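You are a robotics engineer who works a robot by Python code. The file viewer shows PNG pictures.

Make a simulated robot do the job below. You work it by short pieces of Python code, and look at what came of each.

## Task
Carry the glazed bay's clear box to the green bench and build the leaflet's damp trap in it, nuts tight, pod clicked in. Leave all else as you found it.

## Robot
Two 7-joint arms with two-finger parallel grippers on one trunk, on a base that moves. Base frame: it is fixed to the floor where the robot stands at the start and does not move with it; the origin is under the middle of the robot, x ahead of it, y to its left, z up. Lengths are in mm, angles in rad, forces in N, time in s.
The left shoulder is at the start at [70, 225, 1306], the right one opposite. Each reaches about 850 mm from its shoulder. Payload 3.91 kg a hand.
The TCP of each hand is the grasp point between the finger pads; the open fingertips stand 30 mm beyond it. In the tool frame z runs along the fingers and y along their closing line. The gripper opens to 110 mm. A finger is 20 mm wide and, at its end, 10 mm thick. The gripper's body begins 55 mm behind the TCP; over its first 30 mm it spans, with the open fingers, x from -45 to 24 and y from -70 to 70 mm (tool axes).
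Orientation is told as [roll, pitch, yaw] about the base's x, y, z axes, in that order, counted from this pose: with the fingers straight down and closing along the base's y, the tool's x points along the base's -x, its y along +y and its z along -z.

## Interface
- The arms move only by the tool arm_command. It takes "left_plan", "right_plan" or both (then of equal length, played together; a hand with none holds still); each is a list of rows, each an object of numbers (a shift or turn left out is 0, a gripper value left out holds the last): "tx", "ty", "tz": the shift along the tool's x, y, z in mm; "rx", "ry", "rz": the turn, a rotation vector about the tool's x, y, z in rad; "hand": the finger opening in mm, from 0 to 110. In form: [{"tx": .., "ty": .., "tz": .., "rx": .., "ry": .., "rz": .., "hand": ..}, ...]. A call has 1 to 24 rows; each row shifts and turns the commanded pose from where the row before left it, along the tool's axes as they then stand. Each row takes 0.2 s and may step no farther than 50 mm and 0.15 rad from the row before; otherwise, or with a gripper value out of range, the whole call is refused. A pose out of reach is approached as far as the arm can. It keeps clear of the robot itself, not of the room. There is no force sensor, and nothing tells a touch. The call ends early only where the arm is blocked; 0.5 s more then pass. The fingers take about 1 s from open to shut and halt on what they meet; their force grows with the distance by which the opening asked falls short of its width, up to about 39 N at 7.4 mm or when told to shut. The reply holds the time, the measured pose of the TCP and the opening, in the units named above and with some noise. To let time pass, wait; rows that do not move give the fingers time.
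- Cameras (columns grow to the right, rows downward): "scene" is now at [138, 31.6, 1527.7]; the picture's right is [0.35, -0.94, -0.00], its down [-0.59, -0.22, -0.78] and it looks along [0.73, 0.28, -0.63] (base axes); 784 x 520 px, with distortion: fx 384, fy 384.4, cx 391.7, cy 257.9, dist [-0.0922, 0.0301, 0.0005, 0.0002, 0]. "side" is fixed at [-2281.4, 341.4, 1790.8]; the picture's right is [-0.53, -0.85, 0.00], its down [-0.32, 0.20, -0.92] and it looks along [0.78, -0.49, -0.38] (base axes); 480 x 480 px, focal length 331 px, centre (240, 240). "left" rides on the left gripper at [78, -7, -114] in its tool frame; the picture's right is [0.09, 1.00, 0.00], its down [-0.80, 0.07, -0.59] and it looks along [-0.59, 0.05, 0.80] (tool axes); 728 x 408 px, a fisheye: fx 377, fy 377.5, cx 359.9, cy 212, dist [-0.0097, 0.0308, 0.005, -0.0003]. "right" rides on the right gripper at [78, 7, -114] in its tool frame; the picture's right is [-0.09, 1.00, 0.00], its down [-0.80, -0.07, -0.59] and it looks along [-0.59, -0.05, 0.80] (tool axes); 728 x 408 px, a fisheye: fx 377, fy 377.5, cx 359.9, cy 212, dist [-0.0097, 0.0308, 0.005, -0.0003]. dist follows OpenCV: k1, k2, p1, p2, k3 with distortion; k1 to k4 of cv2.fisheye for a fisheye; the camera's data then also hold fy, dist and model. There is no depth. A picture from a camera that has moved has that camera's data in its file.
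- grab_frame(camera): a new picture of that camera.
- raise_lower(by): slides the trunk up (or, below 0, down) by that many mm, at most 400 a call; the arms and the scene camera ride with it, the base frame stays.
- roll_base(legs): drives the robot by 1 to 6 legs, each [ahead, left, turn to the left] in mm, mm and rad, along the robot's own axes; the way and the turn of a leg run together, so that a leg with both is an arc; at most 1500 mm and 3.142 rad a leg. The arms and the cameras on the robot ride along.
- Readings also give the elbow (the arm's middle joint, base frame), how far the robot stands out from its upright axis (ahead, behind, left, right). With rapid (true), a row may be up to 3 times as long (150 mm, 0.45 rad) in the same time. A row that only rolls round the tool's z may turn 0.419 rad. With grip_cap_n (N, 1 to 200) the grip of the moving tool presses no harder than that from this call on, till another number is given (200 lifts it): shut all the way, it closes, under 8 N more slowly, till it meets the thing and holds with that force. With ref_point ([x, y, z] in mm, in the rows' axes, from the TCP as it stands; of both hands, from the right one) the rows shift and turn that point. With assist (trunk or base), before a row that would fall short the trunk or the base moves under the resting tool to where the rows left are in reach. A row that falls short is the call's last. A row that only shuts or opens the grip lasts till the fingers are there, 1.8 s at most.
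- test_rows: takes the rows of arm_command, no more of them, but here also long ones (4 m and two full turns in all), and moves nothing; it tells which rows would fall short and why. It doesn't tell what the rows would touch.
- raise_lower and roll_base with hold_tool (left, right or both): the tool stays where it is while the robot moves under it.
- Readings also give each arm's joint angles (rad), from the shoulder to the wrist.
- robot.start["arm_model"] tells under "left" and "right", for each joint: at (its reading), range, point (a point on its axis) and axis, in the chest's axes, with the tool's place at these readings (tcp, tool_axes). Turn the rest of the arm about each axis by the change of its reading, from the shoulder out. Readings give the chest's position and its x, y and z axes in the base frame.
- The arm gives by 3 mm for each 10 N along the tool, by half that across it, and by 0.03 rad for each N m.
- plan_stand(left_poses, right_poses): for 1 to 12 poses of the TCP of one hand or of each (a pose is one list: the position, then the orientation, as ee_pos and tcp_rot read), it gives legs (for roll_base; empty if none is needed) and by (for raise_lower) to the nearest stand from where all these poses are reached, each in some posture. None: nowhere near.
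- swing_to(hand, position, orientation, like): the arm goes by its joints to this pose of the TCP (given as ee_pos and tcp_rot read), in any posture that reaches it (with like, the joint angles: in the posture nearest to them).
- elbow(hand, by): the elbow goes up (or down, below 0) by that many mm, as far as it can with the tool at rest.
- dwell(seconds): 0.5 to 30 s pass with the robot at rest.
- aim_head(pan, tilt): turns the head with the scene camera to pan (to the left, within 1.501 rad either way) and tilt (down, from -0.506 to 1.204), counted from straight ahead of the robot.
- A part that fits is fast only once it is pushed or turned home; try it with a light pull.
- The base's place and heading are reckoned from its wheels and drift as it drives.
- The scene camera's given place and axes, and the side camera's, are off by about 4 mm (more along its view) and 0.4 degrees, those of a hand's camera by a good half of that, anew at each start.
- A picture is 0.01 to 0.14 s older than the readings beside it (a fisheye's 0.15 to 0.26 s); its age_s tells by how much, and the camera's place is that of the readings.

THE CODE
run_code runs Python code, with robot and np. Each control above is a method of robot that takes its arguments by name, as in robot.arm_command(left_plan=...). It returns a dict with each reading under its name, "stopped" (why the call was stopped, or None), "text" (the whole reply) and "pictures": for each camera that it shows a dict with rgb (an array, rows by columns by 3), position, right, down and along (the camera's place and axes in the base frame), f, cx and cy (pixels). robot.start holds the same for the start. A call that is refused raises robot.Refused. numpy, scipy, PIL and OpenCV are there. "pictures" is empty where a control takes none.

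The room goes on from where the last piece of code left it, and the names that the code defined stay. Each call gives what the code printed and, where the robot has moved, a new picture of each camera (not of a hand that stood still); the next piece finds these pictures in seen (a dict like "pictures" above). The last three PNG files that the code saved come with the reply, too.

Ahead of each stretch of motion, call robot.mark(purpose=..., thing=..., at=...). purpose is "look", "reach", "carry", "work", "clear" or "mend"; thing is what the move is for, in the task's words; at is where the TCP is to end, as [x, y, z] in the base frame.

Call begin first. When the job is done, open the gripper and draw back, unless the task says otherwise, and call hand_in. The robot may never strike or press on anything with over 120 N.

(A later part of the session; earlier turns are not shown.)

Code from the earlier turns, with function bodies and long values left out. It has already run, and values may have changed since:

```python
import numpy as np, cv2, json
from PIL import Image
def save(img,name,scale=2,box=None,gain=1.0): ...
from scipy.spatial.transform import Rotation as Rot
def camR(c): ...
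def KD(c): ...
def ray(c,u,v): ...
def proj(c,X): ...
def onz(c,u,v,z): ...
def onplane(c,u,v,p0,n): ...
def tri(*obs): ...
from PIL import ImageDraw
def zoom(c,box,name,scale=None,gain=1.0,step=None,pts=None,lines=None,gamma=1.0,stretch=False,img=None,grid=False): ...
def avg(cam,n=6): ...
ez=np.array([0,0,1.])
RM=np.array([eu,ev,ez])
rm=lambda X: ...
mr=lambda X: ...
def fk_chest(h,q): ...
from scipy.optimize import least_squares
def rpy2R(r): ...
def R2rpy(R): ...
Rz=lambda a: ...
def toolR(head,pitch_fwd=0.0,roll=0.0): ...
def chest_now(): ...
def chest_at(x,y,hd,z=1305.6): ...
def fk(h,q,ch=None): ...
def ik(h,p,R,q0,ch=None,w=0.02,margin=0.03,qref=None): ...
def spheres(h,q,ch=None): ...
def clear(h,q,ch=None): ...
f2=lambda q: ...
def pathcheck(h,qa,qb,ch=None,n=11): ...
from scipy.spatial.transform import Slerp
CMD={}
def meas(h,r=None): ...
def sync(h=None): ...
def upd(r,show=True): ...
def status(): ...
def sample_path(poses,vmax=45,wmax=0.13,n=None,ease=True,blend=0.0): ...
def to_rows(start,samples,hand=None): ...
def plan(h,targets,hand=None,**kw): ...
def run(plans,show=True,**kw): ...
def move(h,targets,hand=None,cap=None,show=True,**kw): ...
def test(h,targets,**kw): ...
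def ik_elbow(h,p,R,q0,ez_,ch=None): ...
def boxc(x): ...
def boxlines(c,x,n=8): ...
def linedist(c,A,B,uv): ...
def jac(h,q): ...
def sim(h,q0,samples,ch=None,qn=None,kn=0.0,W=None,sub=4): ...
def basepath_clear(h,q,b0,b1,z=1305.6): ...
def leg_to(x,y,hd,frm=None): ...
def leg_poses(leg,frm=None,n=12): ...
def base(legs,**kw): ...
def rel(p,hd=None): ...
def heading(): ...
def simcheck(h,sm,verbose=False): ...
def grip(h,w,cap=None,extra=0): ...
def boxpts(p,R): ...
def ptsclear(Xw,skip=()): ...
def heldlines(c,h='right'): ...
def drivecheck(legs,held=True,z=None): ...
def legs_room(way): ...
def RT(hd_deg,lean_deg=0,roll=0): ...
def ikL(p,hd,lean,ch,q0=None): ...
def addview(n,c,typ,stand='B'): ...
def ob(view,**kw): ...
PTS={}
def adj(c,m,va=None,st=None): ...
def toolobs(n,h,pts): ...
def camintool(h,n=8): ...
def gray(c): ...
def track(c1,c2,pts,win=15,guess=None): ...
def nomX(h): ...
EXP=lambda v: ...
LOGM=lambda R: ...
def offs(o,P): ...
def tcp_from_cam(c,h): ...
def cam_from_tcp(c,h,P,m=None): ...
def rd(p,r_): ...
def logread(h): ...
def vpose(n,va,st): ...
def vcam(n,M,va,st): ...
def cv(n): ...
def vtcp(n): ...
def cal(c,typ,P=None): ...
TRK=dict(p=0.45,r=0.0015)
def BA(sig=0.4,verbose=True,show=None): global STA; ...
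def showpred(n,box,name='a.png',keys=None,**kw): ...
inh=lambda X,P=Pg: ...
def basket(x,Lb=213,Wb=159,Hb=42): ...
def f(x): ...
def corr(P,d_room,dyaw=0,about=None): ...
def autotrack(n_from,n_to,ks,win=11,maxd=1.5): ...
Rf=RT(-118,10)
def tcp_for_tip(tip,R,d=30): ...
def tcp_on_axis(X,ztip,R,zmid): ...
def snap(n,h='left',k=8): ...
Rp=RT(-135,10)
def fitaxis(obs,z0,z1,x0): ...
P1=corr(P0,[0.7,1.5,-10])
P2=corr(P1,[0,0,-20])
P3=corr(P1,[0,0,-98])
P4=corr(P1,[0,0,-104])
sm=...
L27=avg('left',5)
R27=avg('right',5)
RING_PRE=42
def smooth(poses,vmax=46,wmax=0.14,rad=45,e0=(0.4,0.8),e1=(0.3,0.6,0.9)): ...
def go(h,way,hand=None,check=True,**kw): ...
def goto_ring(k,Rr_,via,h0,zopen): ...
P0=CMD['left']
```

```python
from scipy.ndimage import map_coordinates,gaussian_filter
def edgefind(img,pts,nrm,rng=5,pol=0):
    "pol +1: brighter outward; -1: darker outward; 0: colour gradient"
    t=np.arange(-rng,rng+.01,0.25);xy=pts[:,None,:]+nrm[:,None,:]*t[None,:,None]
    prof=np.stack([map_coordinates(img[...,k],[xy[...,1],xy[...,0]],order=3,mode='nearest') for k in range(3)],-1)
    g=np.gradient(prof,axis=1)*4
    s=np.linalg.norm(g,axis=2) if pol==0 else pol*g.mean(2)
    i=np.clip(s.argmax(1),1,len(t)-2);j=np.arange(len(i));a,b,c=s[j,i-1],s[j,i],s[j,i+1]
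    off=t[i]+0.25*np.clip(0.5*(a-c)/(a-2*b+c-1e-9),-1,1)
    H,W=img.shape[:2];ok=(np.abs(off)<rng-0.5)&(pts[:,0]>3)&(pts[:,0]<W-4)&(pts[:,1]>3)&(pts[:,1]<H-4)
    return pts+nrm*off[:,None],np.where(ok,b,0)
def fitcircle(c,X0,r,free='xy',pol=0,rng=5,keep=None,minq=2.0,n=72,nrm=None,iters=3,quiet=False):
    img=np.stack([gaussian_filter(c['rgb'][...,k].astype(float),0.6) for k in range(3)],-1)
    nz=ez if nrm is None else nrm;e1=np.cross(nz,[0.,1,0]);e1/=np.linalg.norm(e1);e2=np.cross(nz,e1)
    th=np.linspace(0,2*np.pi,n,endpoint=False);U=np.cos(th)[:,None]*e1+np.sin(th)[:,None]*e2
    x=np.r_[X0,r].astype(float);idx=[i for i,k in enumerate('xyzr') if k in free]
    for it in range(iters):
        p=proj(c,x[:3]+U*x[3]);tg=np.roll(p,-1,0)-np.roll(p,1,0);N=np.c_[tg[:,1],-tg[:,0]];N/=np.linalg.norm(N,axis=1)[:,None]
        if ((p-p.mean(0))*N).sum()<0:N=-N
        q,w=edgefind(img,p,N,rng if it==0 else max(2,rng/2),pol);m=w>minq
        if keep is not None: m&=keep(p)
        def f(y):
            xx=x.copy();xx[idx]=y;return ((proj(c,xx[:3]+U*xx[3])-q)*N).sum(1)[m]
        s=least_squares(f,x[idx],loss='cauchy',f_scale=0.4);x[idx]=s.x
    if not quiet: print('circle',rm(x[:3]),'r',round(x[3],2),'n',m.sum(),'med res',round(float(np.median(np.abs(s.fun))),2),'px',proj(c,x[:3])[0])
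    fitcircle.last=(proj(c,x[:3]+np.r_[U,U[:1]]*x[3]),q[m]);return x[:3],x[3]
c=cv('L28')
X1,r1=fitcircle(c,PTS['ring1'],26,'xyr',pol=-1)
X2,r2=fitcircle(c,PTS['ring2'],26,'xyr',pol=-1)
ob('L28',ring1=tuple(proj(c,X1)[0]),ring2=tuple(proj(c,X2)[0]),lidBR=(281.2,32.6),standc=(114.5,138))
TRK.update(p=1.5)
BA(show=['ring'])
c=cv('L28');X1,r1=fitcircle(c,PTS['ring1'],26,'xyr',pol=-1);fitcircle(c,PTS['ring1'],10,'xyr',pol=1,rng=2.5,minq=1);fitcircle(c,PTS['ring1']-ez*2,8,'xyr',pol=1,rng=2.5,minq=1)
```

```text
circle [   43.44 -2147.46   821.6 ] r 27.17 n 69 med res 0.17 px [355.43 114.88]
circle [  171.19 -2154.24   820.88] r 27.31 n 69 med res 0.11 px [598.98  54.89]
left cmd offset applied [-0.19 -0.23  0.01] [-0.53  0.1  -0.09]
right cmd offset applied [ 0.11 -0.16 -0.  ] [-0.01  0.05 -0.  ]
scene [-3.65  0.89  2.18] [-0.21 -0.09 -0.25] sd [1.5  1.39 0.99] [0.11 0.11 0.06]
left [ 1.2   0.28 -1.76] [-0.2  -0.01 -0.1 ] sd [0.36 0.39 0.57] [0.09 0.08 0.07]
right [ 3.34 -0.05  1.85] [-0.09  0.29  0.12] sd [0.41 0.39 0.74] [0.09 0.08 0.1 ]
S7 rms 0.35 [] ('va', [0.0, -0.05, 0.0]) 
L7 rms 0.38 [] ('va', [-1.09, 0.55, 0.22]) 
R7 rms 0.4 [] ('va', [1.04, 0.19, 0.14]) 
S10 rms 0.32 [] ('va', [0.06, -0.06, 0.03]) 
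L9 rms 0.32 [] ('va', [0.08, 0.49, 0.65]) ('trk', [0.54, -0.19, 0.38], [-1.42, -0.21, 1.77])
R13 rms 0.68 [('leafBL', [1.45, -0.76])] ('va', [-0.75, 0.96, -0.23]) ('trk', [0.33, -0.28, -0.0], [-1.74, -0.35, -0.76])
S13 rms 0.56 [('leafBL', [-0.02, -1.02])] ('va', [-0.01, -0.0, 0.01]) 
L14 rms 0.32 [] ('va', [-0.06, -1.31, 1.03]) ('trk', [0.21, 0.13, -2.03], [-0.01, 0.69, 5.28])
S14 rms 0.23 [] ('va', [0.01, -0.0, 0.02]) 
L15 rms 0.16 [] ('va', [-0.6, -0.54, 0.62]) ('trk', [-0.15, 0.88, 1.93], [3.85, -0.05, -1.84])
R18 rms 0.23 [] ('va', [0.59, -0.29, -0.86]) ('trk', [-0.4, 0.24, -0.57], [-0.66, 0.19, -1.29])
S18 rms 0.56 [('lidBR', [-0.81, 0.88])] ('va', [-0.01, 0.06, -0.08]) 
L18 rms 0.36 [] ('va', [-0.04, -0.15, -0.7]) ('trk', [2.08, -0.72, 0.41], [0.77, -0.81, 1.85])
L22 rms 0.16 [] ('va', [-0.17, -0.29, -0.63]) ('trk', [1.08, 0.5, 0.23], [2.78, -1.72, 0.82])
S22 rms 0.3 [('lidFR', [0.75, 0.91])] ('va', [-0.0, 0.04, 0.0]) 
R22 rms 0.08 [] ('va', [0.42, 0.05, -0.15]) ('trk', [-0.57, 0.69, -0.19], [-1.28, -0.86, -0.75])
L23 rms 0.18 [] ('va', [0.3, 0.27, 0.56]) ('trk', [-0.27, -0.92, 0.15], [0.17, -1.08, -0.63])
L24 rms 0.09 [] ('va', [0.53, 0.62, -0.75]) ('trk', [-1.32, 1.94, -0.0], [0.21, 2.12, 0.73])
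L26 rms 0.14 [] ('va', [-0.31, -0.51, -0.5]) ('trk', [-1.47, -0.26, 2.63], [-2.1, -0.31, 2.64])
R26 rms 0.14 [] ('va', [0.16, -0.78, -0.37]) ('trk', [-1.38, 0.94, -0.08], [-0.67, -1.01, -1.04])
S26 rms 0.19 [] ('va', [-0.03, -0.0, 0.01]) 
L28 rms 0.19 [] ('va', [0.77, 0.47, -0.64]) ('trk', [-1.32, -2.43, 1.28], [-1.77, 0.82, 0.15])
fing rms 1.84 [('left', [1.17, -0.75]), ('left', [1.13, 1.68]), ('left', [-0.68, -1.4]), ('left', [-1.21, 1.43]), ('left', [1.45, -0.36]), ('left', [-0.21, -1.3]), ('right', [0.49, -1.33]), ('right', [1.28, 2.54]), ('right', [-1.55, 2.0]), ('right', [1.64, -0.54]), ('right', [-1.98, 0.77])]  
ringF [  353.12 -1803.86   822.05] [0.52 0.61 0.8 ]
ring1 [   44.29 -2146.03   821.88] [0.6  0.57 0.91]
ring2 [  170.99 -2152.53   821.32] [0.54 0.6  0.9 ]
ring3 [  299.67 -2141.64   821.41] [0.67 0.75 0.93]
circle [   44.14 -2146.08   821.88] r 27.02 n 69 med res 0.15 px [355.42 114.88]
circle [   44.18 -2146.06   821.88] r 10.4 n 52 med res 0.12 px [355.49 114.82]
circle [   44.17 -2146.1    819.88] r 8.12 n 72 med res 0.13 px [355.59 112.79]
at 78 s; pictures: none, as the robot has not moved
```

```python
I0=(np.zeros(3),np.eye(3))
def toolcam(c,h='left'): return cam_from_tcp(c,h,I0)
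def ring_in_hand(c,Rr_,guess=None):
    "centre of the ring's top face in the tool frame"
    ct=toolcam(c);nz=Rr_.T@ez;X0=np.array([0,0,17.]) if guess is None else guess
    keep=lambda p:(np.abs(p[:,0]-358)<52)&(p[:,1]<235)
    X,r_=fitcircle(ct,X0,27.0,'xy',pol=-1,rng=9,keep=keep,nrm=nz,quiet=True)
    X,r_=fitcircle(ct,X,27.0,'xyz',pol=-1,rng=3,keep=keep,nrm=nz,quiet=True,n=120);l1=fitcircle.last
    X2,r2=fitcircle(ct,X-nz*2,8.1,'xyr',pol=1,rng=3,nrm=nz,quiet=True);l2=fitcircle.last
    print('ring in hand',X,'hole',X2+nz*2,r2)
    zoom(c,(260,80,460,260),'a.png',stretch=True,scale=5,lines=[l1[0],l2[0]]);return X
def take_ring(g,n):
    e=vtcp(n)[0]-CMD['left'][0];P0=CMD['left']
    go('left',[(g-e*[0.5,0.5,0]-ez*0.8,P0[1])],hand=64,vmax=22,e0=(0.6,),e1=(0.4,),check=False)
    grip('left',0,cap=20)
g=tcp_on_axis(PTS['ring1'],808.3,Rf,814);take_ring(g,'L28')
L29=avg('left',6);RH=ring_in_hand(L29,Rf)
```

```text
left err [-2.47 -1.22  0.86] [-0.001, -0.0, -0.003]
["left joints allow a turn about the tool's z of: [5.236, -5.76]"]
t 79.0 stopped None base [-722.7, -1242.6, -2.558] chest [-726.7, -1243.7, 1303.8] head [0.421, 1.08]
  left [-1044.9, -1871.8, 837.9] [0.001, -0.175, -2.593] w 63.4 q [1.42, 0.6, -2.15, 0.92, -0.78, 0.2, 2.03] elbow [-780.6, -1735.5, 1256.4]
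  right [-1261.3, -1373.1, 983.8] [-0.003, -0.958, -0.526] w 110.2 q [1.64, 0.64, -2.27, 1.13, -0.66, 1.25, 0.36] elbow [-1205.8, -1089.6, 1308.4]
left width 54.7 stopped None [-1045.1, -1871.7, 837.7] [0.001, -0.173, -2.593]
ring in hand [-0.86 -0.03 16.29] hole [-0.94  0.03 16.29] 8.15157125196093
a.png box (260, 80, 460, 260) scale 5
at 80 s; pictures: scene, left, side, a.png
```

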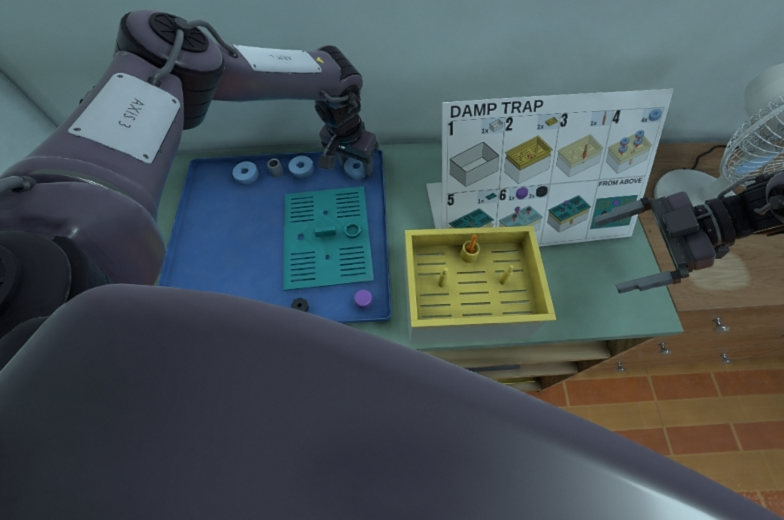

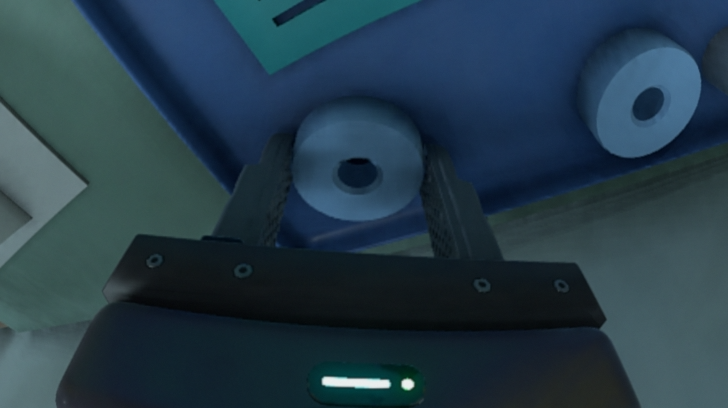

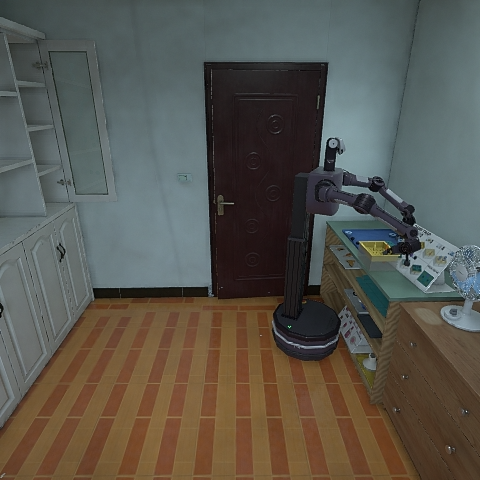

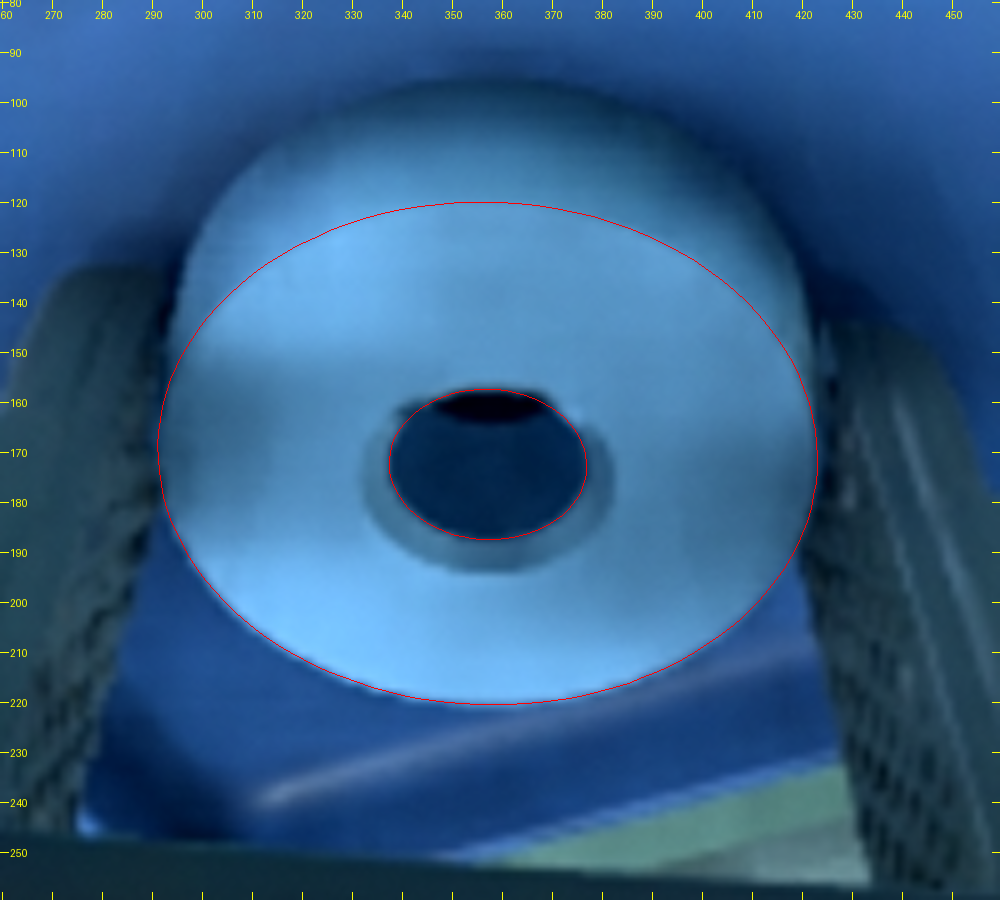

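```python
def carry_ring(post,RH,Rp,via):
    top=np.r_[PTS[post][:2],931+9+17.5];tp=top-Rp@RH;P0=CMD['left']
    robot.mark(purpose='carry',thing='blue ring',at=(tp-ez*68).tolist())
    go('left',[(P0[0]+ez*70,P0[1])]+via+[(tp+ez*32,Rp),(tp,Rp)])
carry_ring('k_pR',RH,Rp,[(mr([10,-1990,1008]),RT(-125,10))])
L30=snap('L30');R30=avg('right',5)
SLOTS=[(a,b) for a in(-70,0,70) for b in range(-60,61,20) if not(a!=0 and b==0) and not(a==0 and b<-30)]
def bframe(x): return mr(x[:3]),EXP(x[3:6])@RM.T
def slotpts():
    P_=[];T_=[];N_=[]
    for a,b in SLOTS:
        for s_ in(-1,1):
            for t in np.linspace(-22,22,8): P_.append((a+t,b+s_*1.5,0));T_.append((1,0,0));N_.append((0,s_,0))
            for t in(-.3,0,.3): P_.append((a+s_*25.7,b+t,0));T_.append((0,1,0));N_.append((s_,0,0))
    return np.array(P_,float),np.array(T_,float),np.array(N_,float)
SP=slotpts()
def fitmodel(c,x0,model,frame,chan,keep=None,rngs=(5,2.5,1.8,1.5),minq=5,prior=(5,5,5,.004,.004,.02),name=None,box=None,scale=3):
    img=gaussian_filter(chan(c['rgb'].astype(float)),0.6)[...,None].repeat(3,2);P_,T_,N_=model;x=np.array(x0,float);x00=x.copy()
    W=lambda x,Q:frame(x)[0]+Q@frame(x)[1].T
    for rng in rngs:
        p=proj(c,W(x,P_));tg=proj(c,W(x,P_+T_*.2))-p;nn=proj(c,W(x,P_+N_*.2))-p
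        N=np.c_[tg[:,1],-tg[:,0]];N/=np.linalg.norm(N,axis=1)[:,None];N*=np.sign((N*nn).sum(1))[:,None]
        q,w=edgefind(img,p,N,rng,1);m=w>minq
        if keep is not None: m&=keep(p)
        f=lambda y:np.r_[((proj(c,W(y,P_[m]))-q[m])*N[m]).sum(1)/0.4,(y-x00)/prior]
        s=least_squares(f,x,loss='cauchy',f_scale=1.2,x_scale=[1,1,1,.003,.003,.003]);x=s.x
    sd=np.sqrt(np.diag(np.linalg.inv(s.jac.T@s.jac)))
    print('model',x[:3],x[3:]*1000,'n',m.sum(),'med res px',round(float(np.median(np.abs(s.fun[:-6])))*.4,2),'sd',sd[:3])
    if name:
        a=c['rgb'].copy();im=zoom(c,box or(0,0,728,270),name,stretch=True,scale=scale)
        I=Image.open(name);d=ImageDraw.Draw(I);b=box or(0,0);pp=proj(c,W(x,P_))
        for (u,v),k in zip(pp,m):
            X,Y=(u-b[0]+.5)*scale,(v-b[1]+.5)*scale;d.rectangle([X-1,Y-1,X,Y],fill=(255,0,0) if k else(255,0,255))
        I.save(name)
    return x
def handmask(p,w=55):
    fing=(np.abs(p[:,0]-358)<w*1.15+32+(p[:,1]-135)*0.45)&(p[:,1]>128)
    return ~fing&(p[:,1]<228+(p[:,0]-130)*0.06)
BK=np.r_[rm((PTS['k_pR']+PTS['k_pL'])/2)[:2],872,0,0,0.007]
ringmask=lambda p:handmask(p)&~((np.abs(p[:,0]-357)<72)&(p[:,1]>88))
def bpt(x,l): return frame_pt(bframe,x,l)
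def frame_pt(fr,x,l): return fr(x)[0]+fr(x)[1]@np.array(l,float)
for n,kp in(('L22',lambda p:handmask(p,34)),('L30',ringmask)):
    x=fitmodel(cv(n),BK,SP,bframe,lambda a:a[...,0],keep=kp,name='a.png' if n=='L30' else None,scale=2)
    print(rm(bpt(x,(-54.85,0,58.5))),rm(bpt(x,(54.85,0,58.5))),rm(bpt(x,(0,-54,30))))
RH2=ring_in_hand(L30,Rp,RH);Image.open('a.png').save('b.png')
x=fitmodel(cv('L30'),BK,SP,bframe,lambda a:a[...,0],keep=ringmask,name='a.png',scale=2)
Pv=vtcp('L30');print('ring',rm(Pv[0]+Pv[1]@RH2))
zoom(R30,(290,90,430,220),'c.png',stretch=True,scale=7,grid=True)
```

```text
left sim end [1.68, 0.15, -1.92, 1.67, -1.16, -0.09, 2.76] miss 0.0 clear (18, 'bench', 26) elbow [ -892.4  -1651.49  1329.21]
left err [-1.59 -1.49  1.31] [0.002, -0.001, -0.004]
["left joints allow a turn about the tool's z of: [6.109, -0.349]"]
t 84.0 stopped None base [-722.7, -1242.6, -2.558] chest [-727.0, -1242.4, 1303.7] head [0.421, 1.08]
  left [-1114.6, -1460.9, 974.7] [-0.002, -0.173, -2.89] w 54.9 q [1.69, 0.15, -1.92, 1.68, -1.17, -0.09, 2.77] elbow [-891.9, -1651.0, 1331.5]
  right [-1262.7, -1372.2, 983.2] [-0.005, -0.959, -0.525] w 110.2 q [1.64, 0.64, -2.27, 1.13, -0.66, 1.25, 0.36] elbow [-1205.8, -1089.6, 1308.4]
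model [ -170.73 -1823.58   871.96] [-1.97 -2.56  5.61] n 253 med res px 0.35 sd [0.06 0.07 0.19]
[ -225.76 -1823.87   930.28] [ -116.07 -1823.25   930.63] [ -170.52 -1877.57   901.98]
model [ -170.97 -1825.68   872.65] [0.26 1.59 3.21] n 125 med res px 0.35 sd [0.09 0.07 0.16]
a.png box (0, 0, 728, 270) scale 2
[ -225.73 -1825.82   931.24] [ -116.03 -1825.47   931.07] [ -170.75 -1879.66   902.68]
ring in hand [-0.94  0.05 16.39] hole [-0.94  0.01 16.39] 8.121798408583347
a.png box (260, 80, 460, 260) scale 5
model [ -170.97 -1825.68   872.65] [0.26 1.59 3.21] n 125 med res px 0.35 sd [0.09 0.07 0.16]
a.png box (0, 0, 728, 270) scale 2
ring [ -226.56 -1827.27   960.31]
c.png box (290, 90, 430, 220) scale 7
at 84 s; pictures: scene, left, side, b.png, a.png, c.png
```

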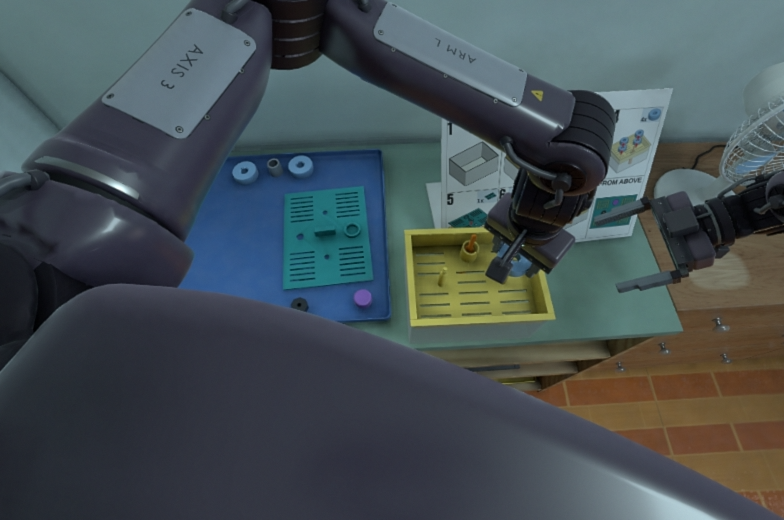

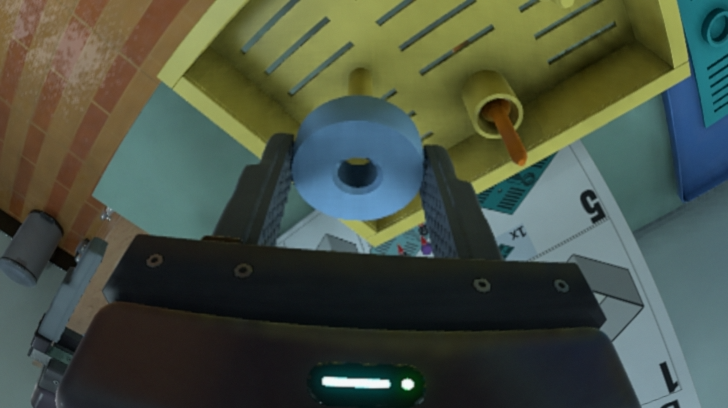

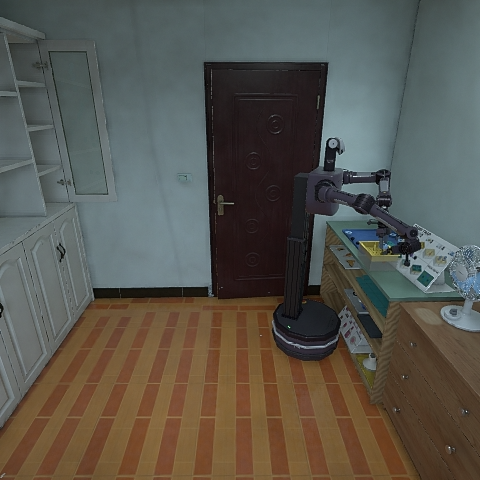

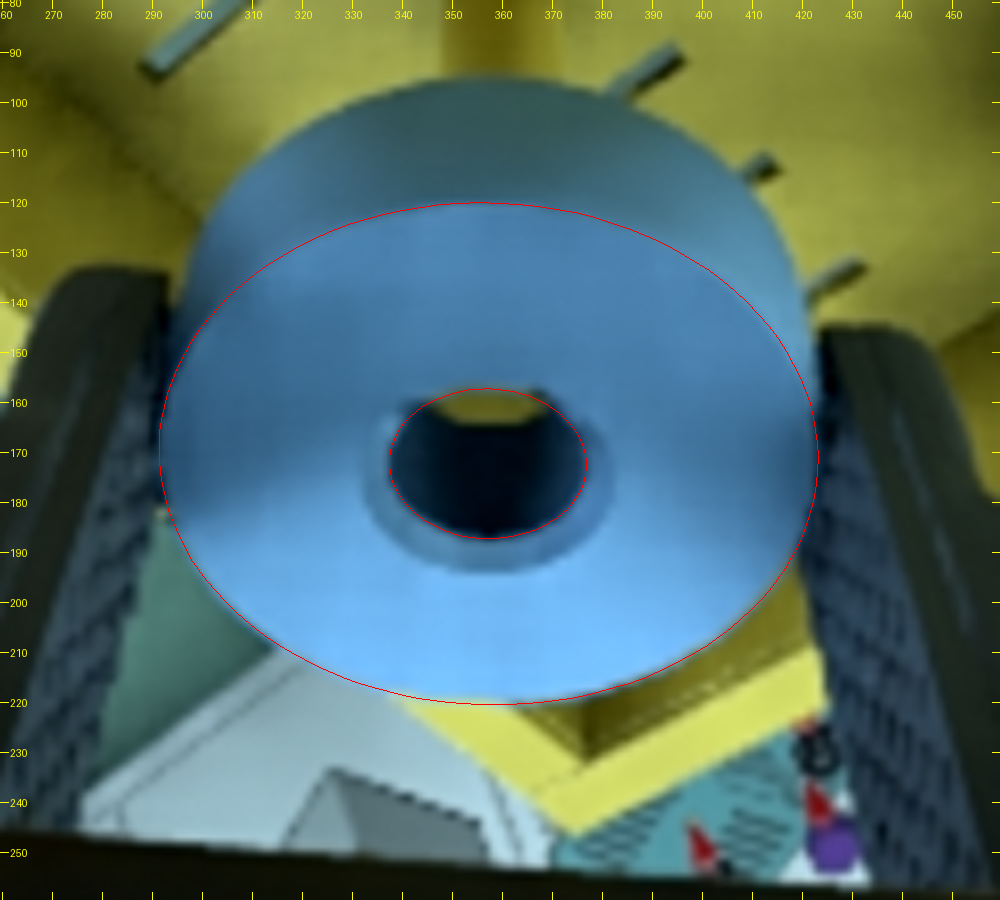

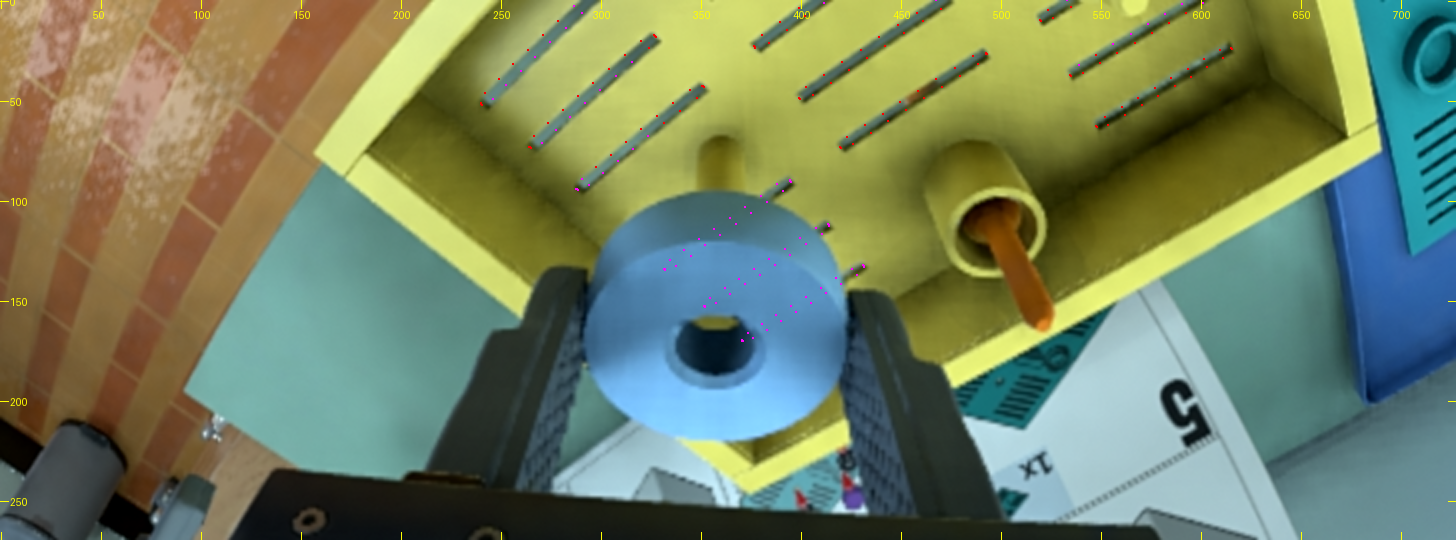

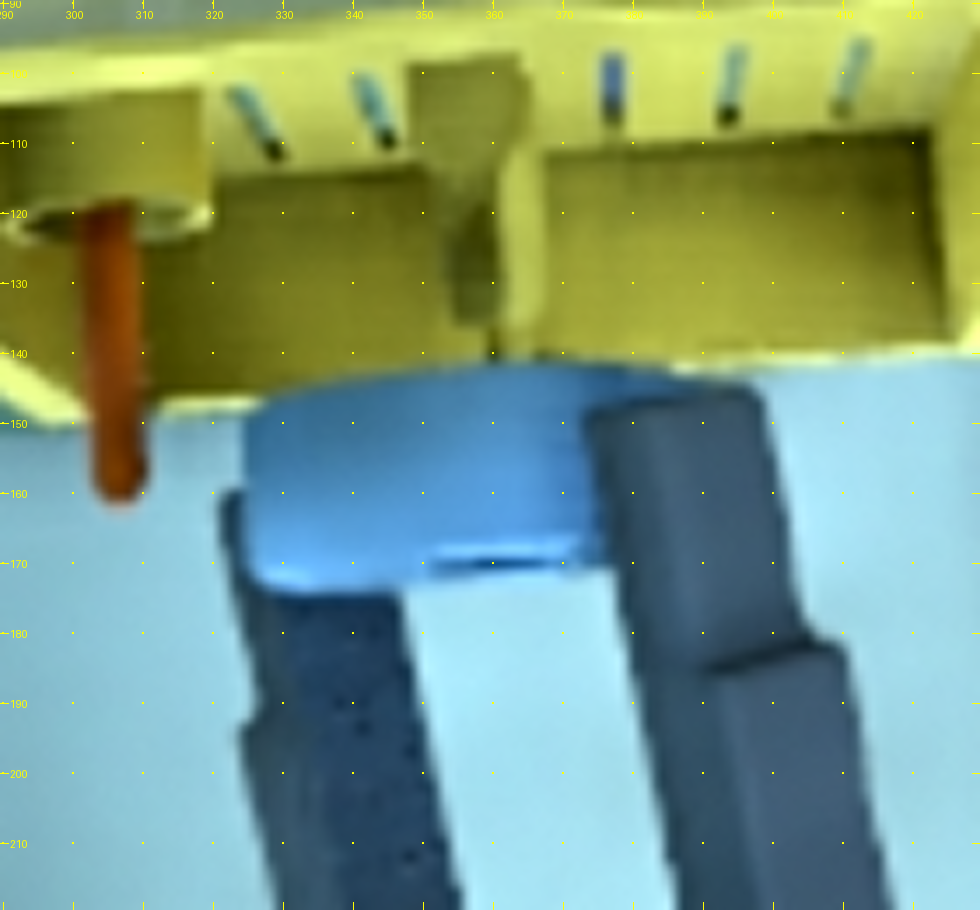

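```python
def seq(h,steps,hand=None,**kw):
    "steps: list of (pose, n rows)"
    P0=CMD[h];sm=[];Pp=P0
    for P_,n in steps: sm+=sample_path([Pp,P_],n=n,ease=False);Pp=P_
    return run({h:(to_rows(P0,sm,hand),sm)},**kw)
def lower_ring(d,drop):
    P0=CMD['left'];P1=corr(P0,[d[0],d[1],-7]);P2=corr(P0,[d[0],d[1],-(drop-5)]);P3=corr(P0,[d[0],d[1],-drop])
    seq('left',[(P1,1),(P2,int(np.ceil((drop-12)/12))),(P3,1)])
lower_ring((0.8,1.4),70)
L31=snap('L31');ring_in_hand(L31,Rp,RH)
x=fitmodel(cv('L31'),BK,SP,bframe,lambda a:a[...,0],keep=ringmask,name='b.png',scale=2)
Pv=vtcp('L31');print('ring',rm(Pv[0]+Pv[1]@RH2),'post base',rm(bpt(x,(-54.85,0,0))))
```

```text
left err [ 0.22 -2.19  2.41] [-0.0, 0.0, -0.004]
["left joints allow a turn about the tool's z of: [6.109, -0.524]"]
t 85.8 stopped None base [-722.7, -1242.6, -2.558] chest [-726.1, -1242.5, 1309.2] head [0.421, 1.08]
  left [-1111.4, -1460.8, 905.8] [0.0, -0.175, -2.89] w 54.9 q [1.54, 0.11, -2.01, 1.58, -1.05, -0.19, 2.7] elbow [-898.6, -1646.8, 1295.0]
  right [-1262.4, -1372.0, 983.6] [-0.006, -0.959, -0.525] w 110.2 q [1.63, 0.63, -2.27, 1.12, -0.66, 1.25, 0.36] elbow [-1202.2, -1094.0, 1313.1]
ring in hand [-0.59  0.19 15.8 ] hole [-0.53 -0.1  15.8 ] 8.139174199560488
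a.png box (260, 80, 460, 260) scale 5
model [ -169.84 -1823.91   870.88] [ 5.46 -5.95  9.25] n 126 med res px 0.2 sd [0.06 0.04 0.08]
b.png box (0, 0, 728, 270) scale 2
ring [ -223.9  -1824.81   890.43] post base [ -224.68 -1824.42   870.75]
at 86 s; pictures: scene, left, side, a.png, b.png
```

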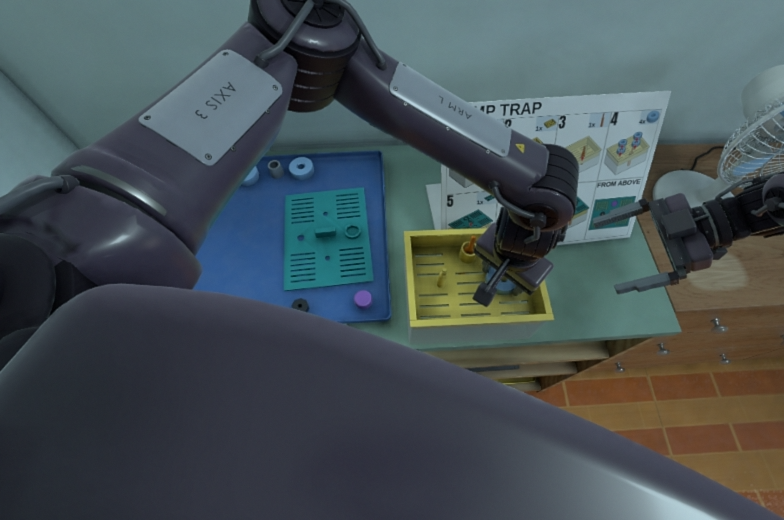

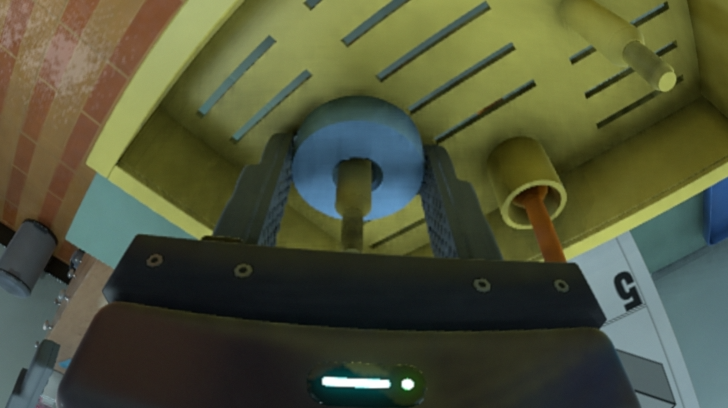

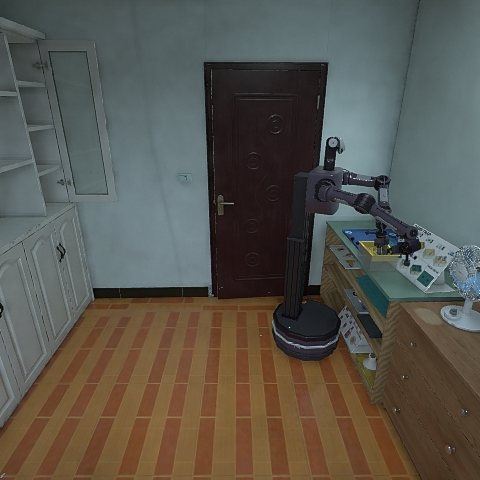

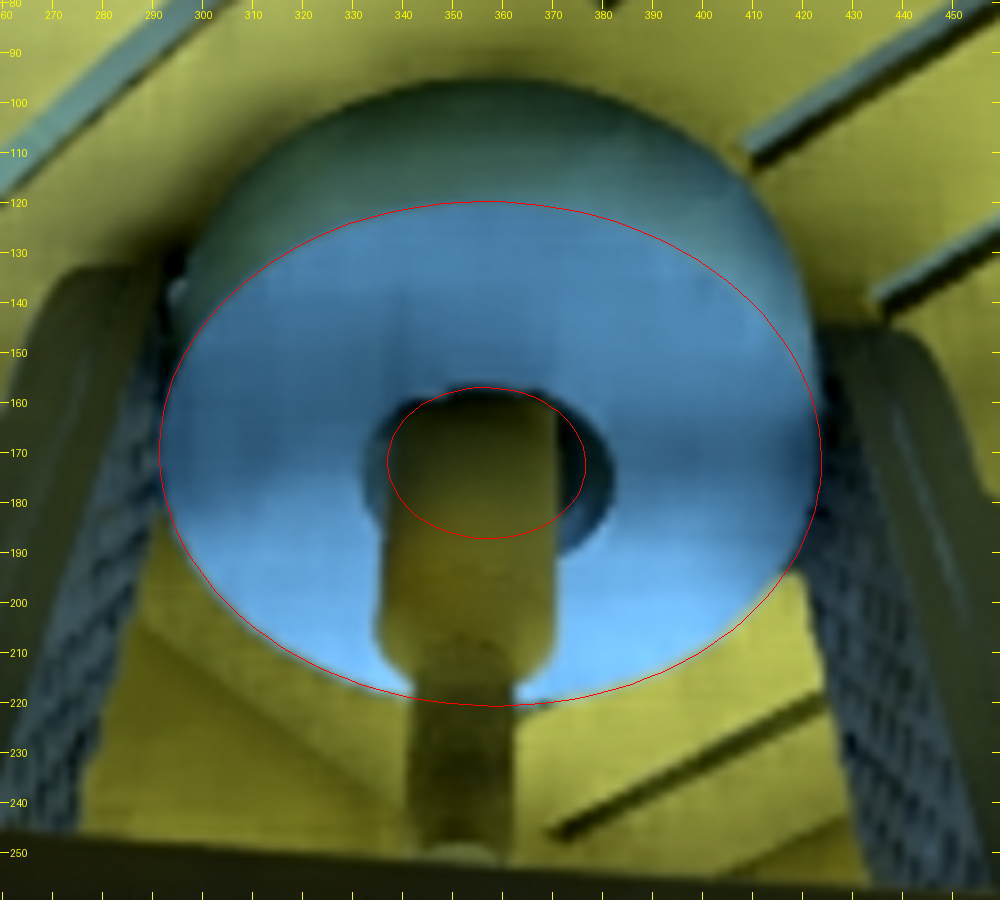

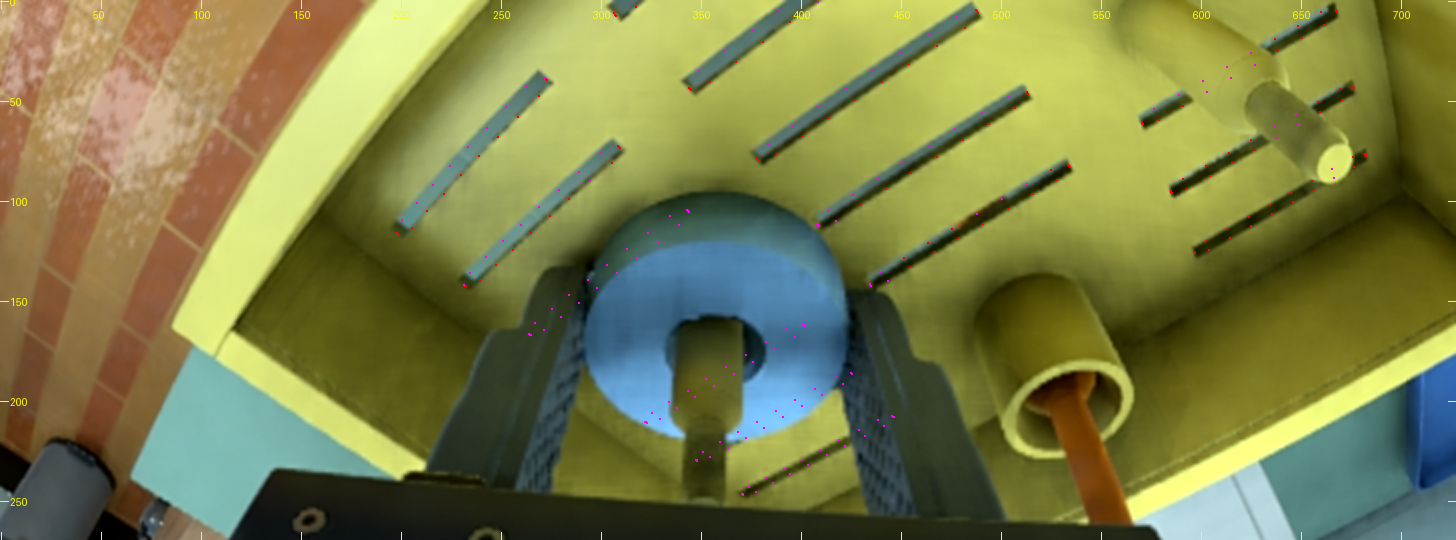

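```python
SP[0][:,1]=np.where(SP[2][:,1]!=0,SP[0][:,1]+SP[2][:,1]*0.5,SP[0][:,1])
for n,kp in(('L22',lambda p:handmask(p,34)),('L30',ringmask),('L31',ringmask)):
    x=fitmodel(cv(n),BK,SP,bframe,lambda a:a[...,0],keep=kp,rngs=(5,3,2.5,2));print(rm(bpt(x,(-54.85,0,0))))
def leave_ring(knext,Rr_,via):
    P0=CMD['left'];robot.mark(purpose='clear',thing='blue ring',at=[*P0[0][:2],1005])
    grip('left',66);return goto_ring(knext,Rr_,[(np.r_[P0[0][:2],1025],P0[1])]+via,66,975)
g=leave_ring('ring2',Rf,[(mr([40,-1970,1005]),RT(-125,10))])
def look_ring(n,k):
    snap(n,k=6);c=cv(n);X,_=fitcircle(c,PTS[k],27.1,'xy',pol=-1,rng=10,keep=lambda p:p[:,1]<228);X,_=fitcircle(c,X,27.1,'xy',pol=-1,rng=3)
    zoom(c,(200,0,520,260),'b.png',stretch=True,scale=3,lines=[fitcircle.last[0]]);return X
X=look_ring('L32','ring2')
```

```text
model [ -170.8  -1823.37   871.51] [-2.29  0.56  5.5 ] n 262 med res px 0.24 sd [0.07 0.06 0.2 ]
[ -225.65 -1823.67   871.47]
model [ -171.05 -1825.9    871.98] [ 2.08 -0.89  7.65] n 140 med res px 0.18 sd [0.08 0.07 0.16]
[ -225.89 -1826.32   871.99]
model [ -169.9  -1823.48   870.89] [ 2.53 -4.52  9.02] n 158 med res px 0.21 sd [0.06 0.04 0.08]
[ -224.75 -1823.98   870.74]
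left width 65.6 stopped None [-1112.9, -1460.0, 902.6] [0.0, -0.173, -2.892]
left sim end [1.51, 0.89, -2.17, 1.04, -0.8, 0.24, 1.83] miss 0.1 clear (19, 'backwall', 22) elbow [ -702.35 -1761.94  1286.33]
left err [ 1.36  1.05 -2.24] [0.001, 0.004, -0.004]
["left joints allow a turn about the tool's z of: [5.061, -1.396]"]
t 92.0 stopped None base [-722.7, -1242.6, -2.558] chest [-727.3, -1244.5, 1304.6] head [0.421, 1.08]
  left [-935.7, -1940.4, 877.6] [-0.003, -0.178, -2.593] w 70.0 q [1.52, 0.92, -2.16, 1.09, -0.81, 0.21, 1.82] elbow [-693.4, -1764.3, 1286.4]
  right [-1260.9, -1374.0, 984.0] [-0.002, -0.959, -0.527] w 110.2 q [1.64, 0.63, -2.27, 1.13, -0.66, 1.25, 0.36] elbow [-1203.5, -1089.7, 1310.9]
circle [  168.58 -2152.66   821.32] r 27.1 n 71 med res 0.33 px [358.15 125.13]
circle [  168.57 -2152.65   821.32] r 27.1 n 68 med res 0.31 px [358.12 125.11]
b.png box (200, 0, 520, 260) scale 3
at 92 s; pictures: scene, left, side, b.png
```

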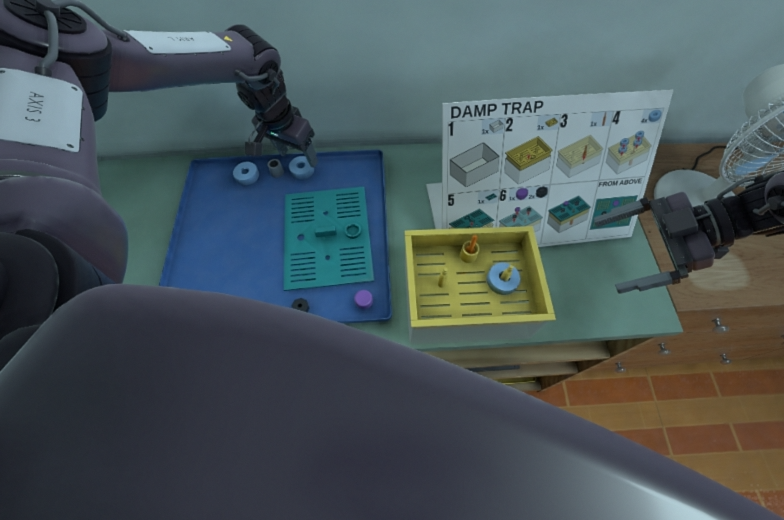

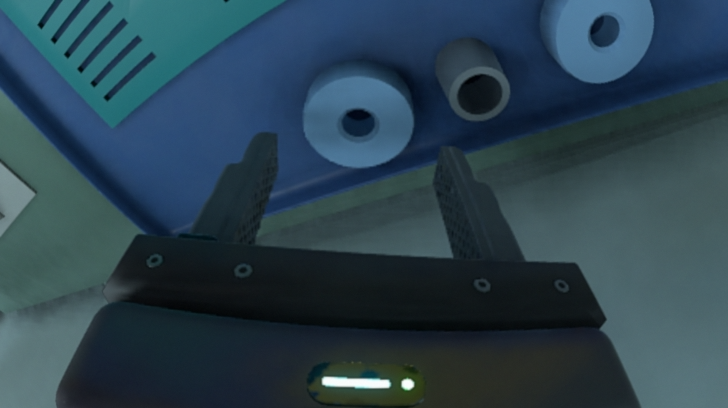

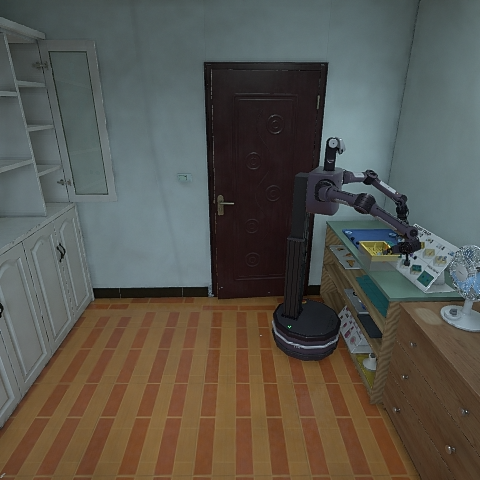

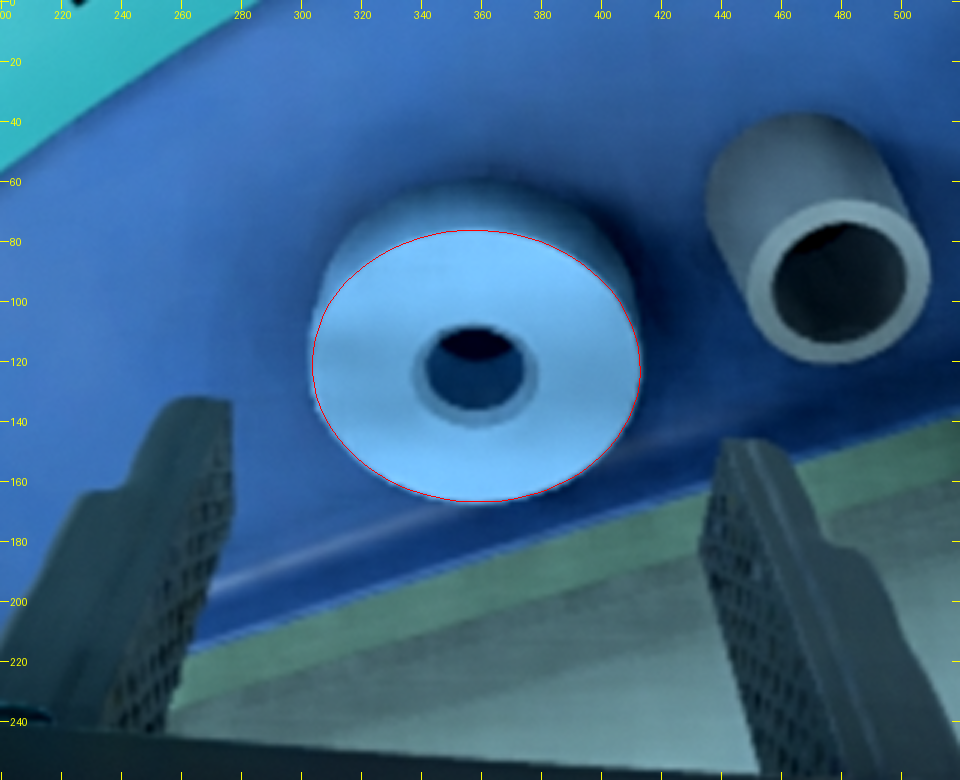

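```python
def take_ring(X,k,n,Rr_):
    true=vtcp(n)[0]+(PTS[k]-X);e=true-CMD['left'][0];g=tcp_on_axis(PTS[k],808.5,Rr_,814);print('track err',e)
    go('left',[(g-e*[0.6,0.6,0]-ez*0.5,CMD['left'][1])],hand=64,vmax=22,e0=(0.6,),e1=(0.4,),check=False)
    grip('left',0,cap=20);return ring_in_hand(avg('left',5),Rr_)
def hover_ring(n,post,RH,Rp):
    c=snap(n,k=6);RH2=ring_in_hand(c,Rp,RH)
    x=fitmodel(cv(n),BK,SP,bframe,lambda a:a[...,0],keep=ringmask,rngs=(5,3,2.5,2),name='b.png',scale=2)
    Pv=vtcp(n);ring=rm(Pv[0]+Pv[1]@RH2);pt=rm(bpt(x,(-54.85 if post=='k_pR' else 54.85,0,30)));print('ring top',ring,'post',pt,'d',pt-ring,'floor',x[2]);return (pt-ring)[:2],ring[2]-x[2]
RH=take_ring(X,'ring2','L32',Rf)
carry_ring('k_pR',RH,Rp,[(mr([40,-1990,1008]),RT(-125,10))])
d,hgt=hover_ring('L33','k_pR',RH,Rp)
```

```text
track err [ 1.85  0.8  -1.77]
left err [-0.26 -1.89  0.26] [0.001, 0.004, -0.004]
["left joints allow a turn about the tool's z of: [5.061, -5.934]"]
t 93.0 stopped None base [-722.7, -1242.6, -2.558] chest [-727.3, -1244.5, 1304.7] head [0.421, 1.08]
  left [-938.4, -1943.8, 837.8] [-0.003, -0.178, -2.593] w 64.7 q [1.4, 0.85, -2.14, 0.96, -0.73, 0.24, 1.82] elbow [-710.6, -1759.0, 1261.0]
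  right [-1260.8, -1373.9, 984.1] [-0.002, -0.959, -0.527] w 110.2 q [1.64, 0.64, -2.27, 1.13, -0.66, 1.25, 0.36] elbow [-1203.5, -1089.7, 1310.9]
left width 53.3 stopped None [-937.7, -1943.0, 838.3] [0.005, -0.179, -2.596]
ring in hand [-0.52 -0.02 16.01] hole [-0.54 -0.03 16.01] 8.179265826596813
a.png box (260, 80, 460, 260) scale 5
left sim end [1.65, 0.15, -1.89, 1.66, -1.19, -0.11, 2.75] miss 0.0 clear (18, 'backwall', 22) elbow [ -892.24 -1654.16  1322.11]
left err [-0.71 -3.11 -0.08] [-0.002, 0.004, 0.001]
["left joints allow a turn about the tool's z of: [6.109, -0.349]"]
t 98.6 stopped None base [-722.7, -1242.6, -2.558] chest [-728.1, -1242.0, 1306.3] head [0.421, 1.08]
  left [-1114.1, -1462.6, 973.1] [0.001, -0.179, -2.885] w 53.3 q [1.64, 0.17, -1.88, 1.68, -1.2, -0.13, 2.74] elbow [-887.2, -1659.0, 1322.9]
  right [-1262.5, -1372.9, 983.3] [-0.003, -0.96, -0.528] w 110.2 q [1.63, 0.63, -2.27, 1.13, -0.66, 1.25, 0.36] elbow [-1206.2, -1091.9, 1310.5]
ring in hand [-0.71  0.01 16.33] hole [-0.62 -0.02 16.33] 8.179015339877234
a.png box (260, 80, 460, 260) scale 5
model [ -169.04 -1824.69   871.47] [ 1.57 -0.78  9.83] n 119 med res px 0.18 sd [0.09 0.07 0.16]
b.png box (0, 0, 728, 270) scale 2
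ring top [ -224.56 -1828.47   959.69] post [ -223.89 -1825.28   901.47] d [  0.67   3.19 -58.22] floor 871.4652806792031
at 99 s; pictures: scene, left, side, a.png, b.png
```

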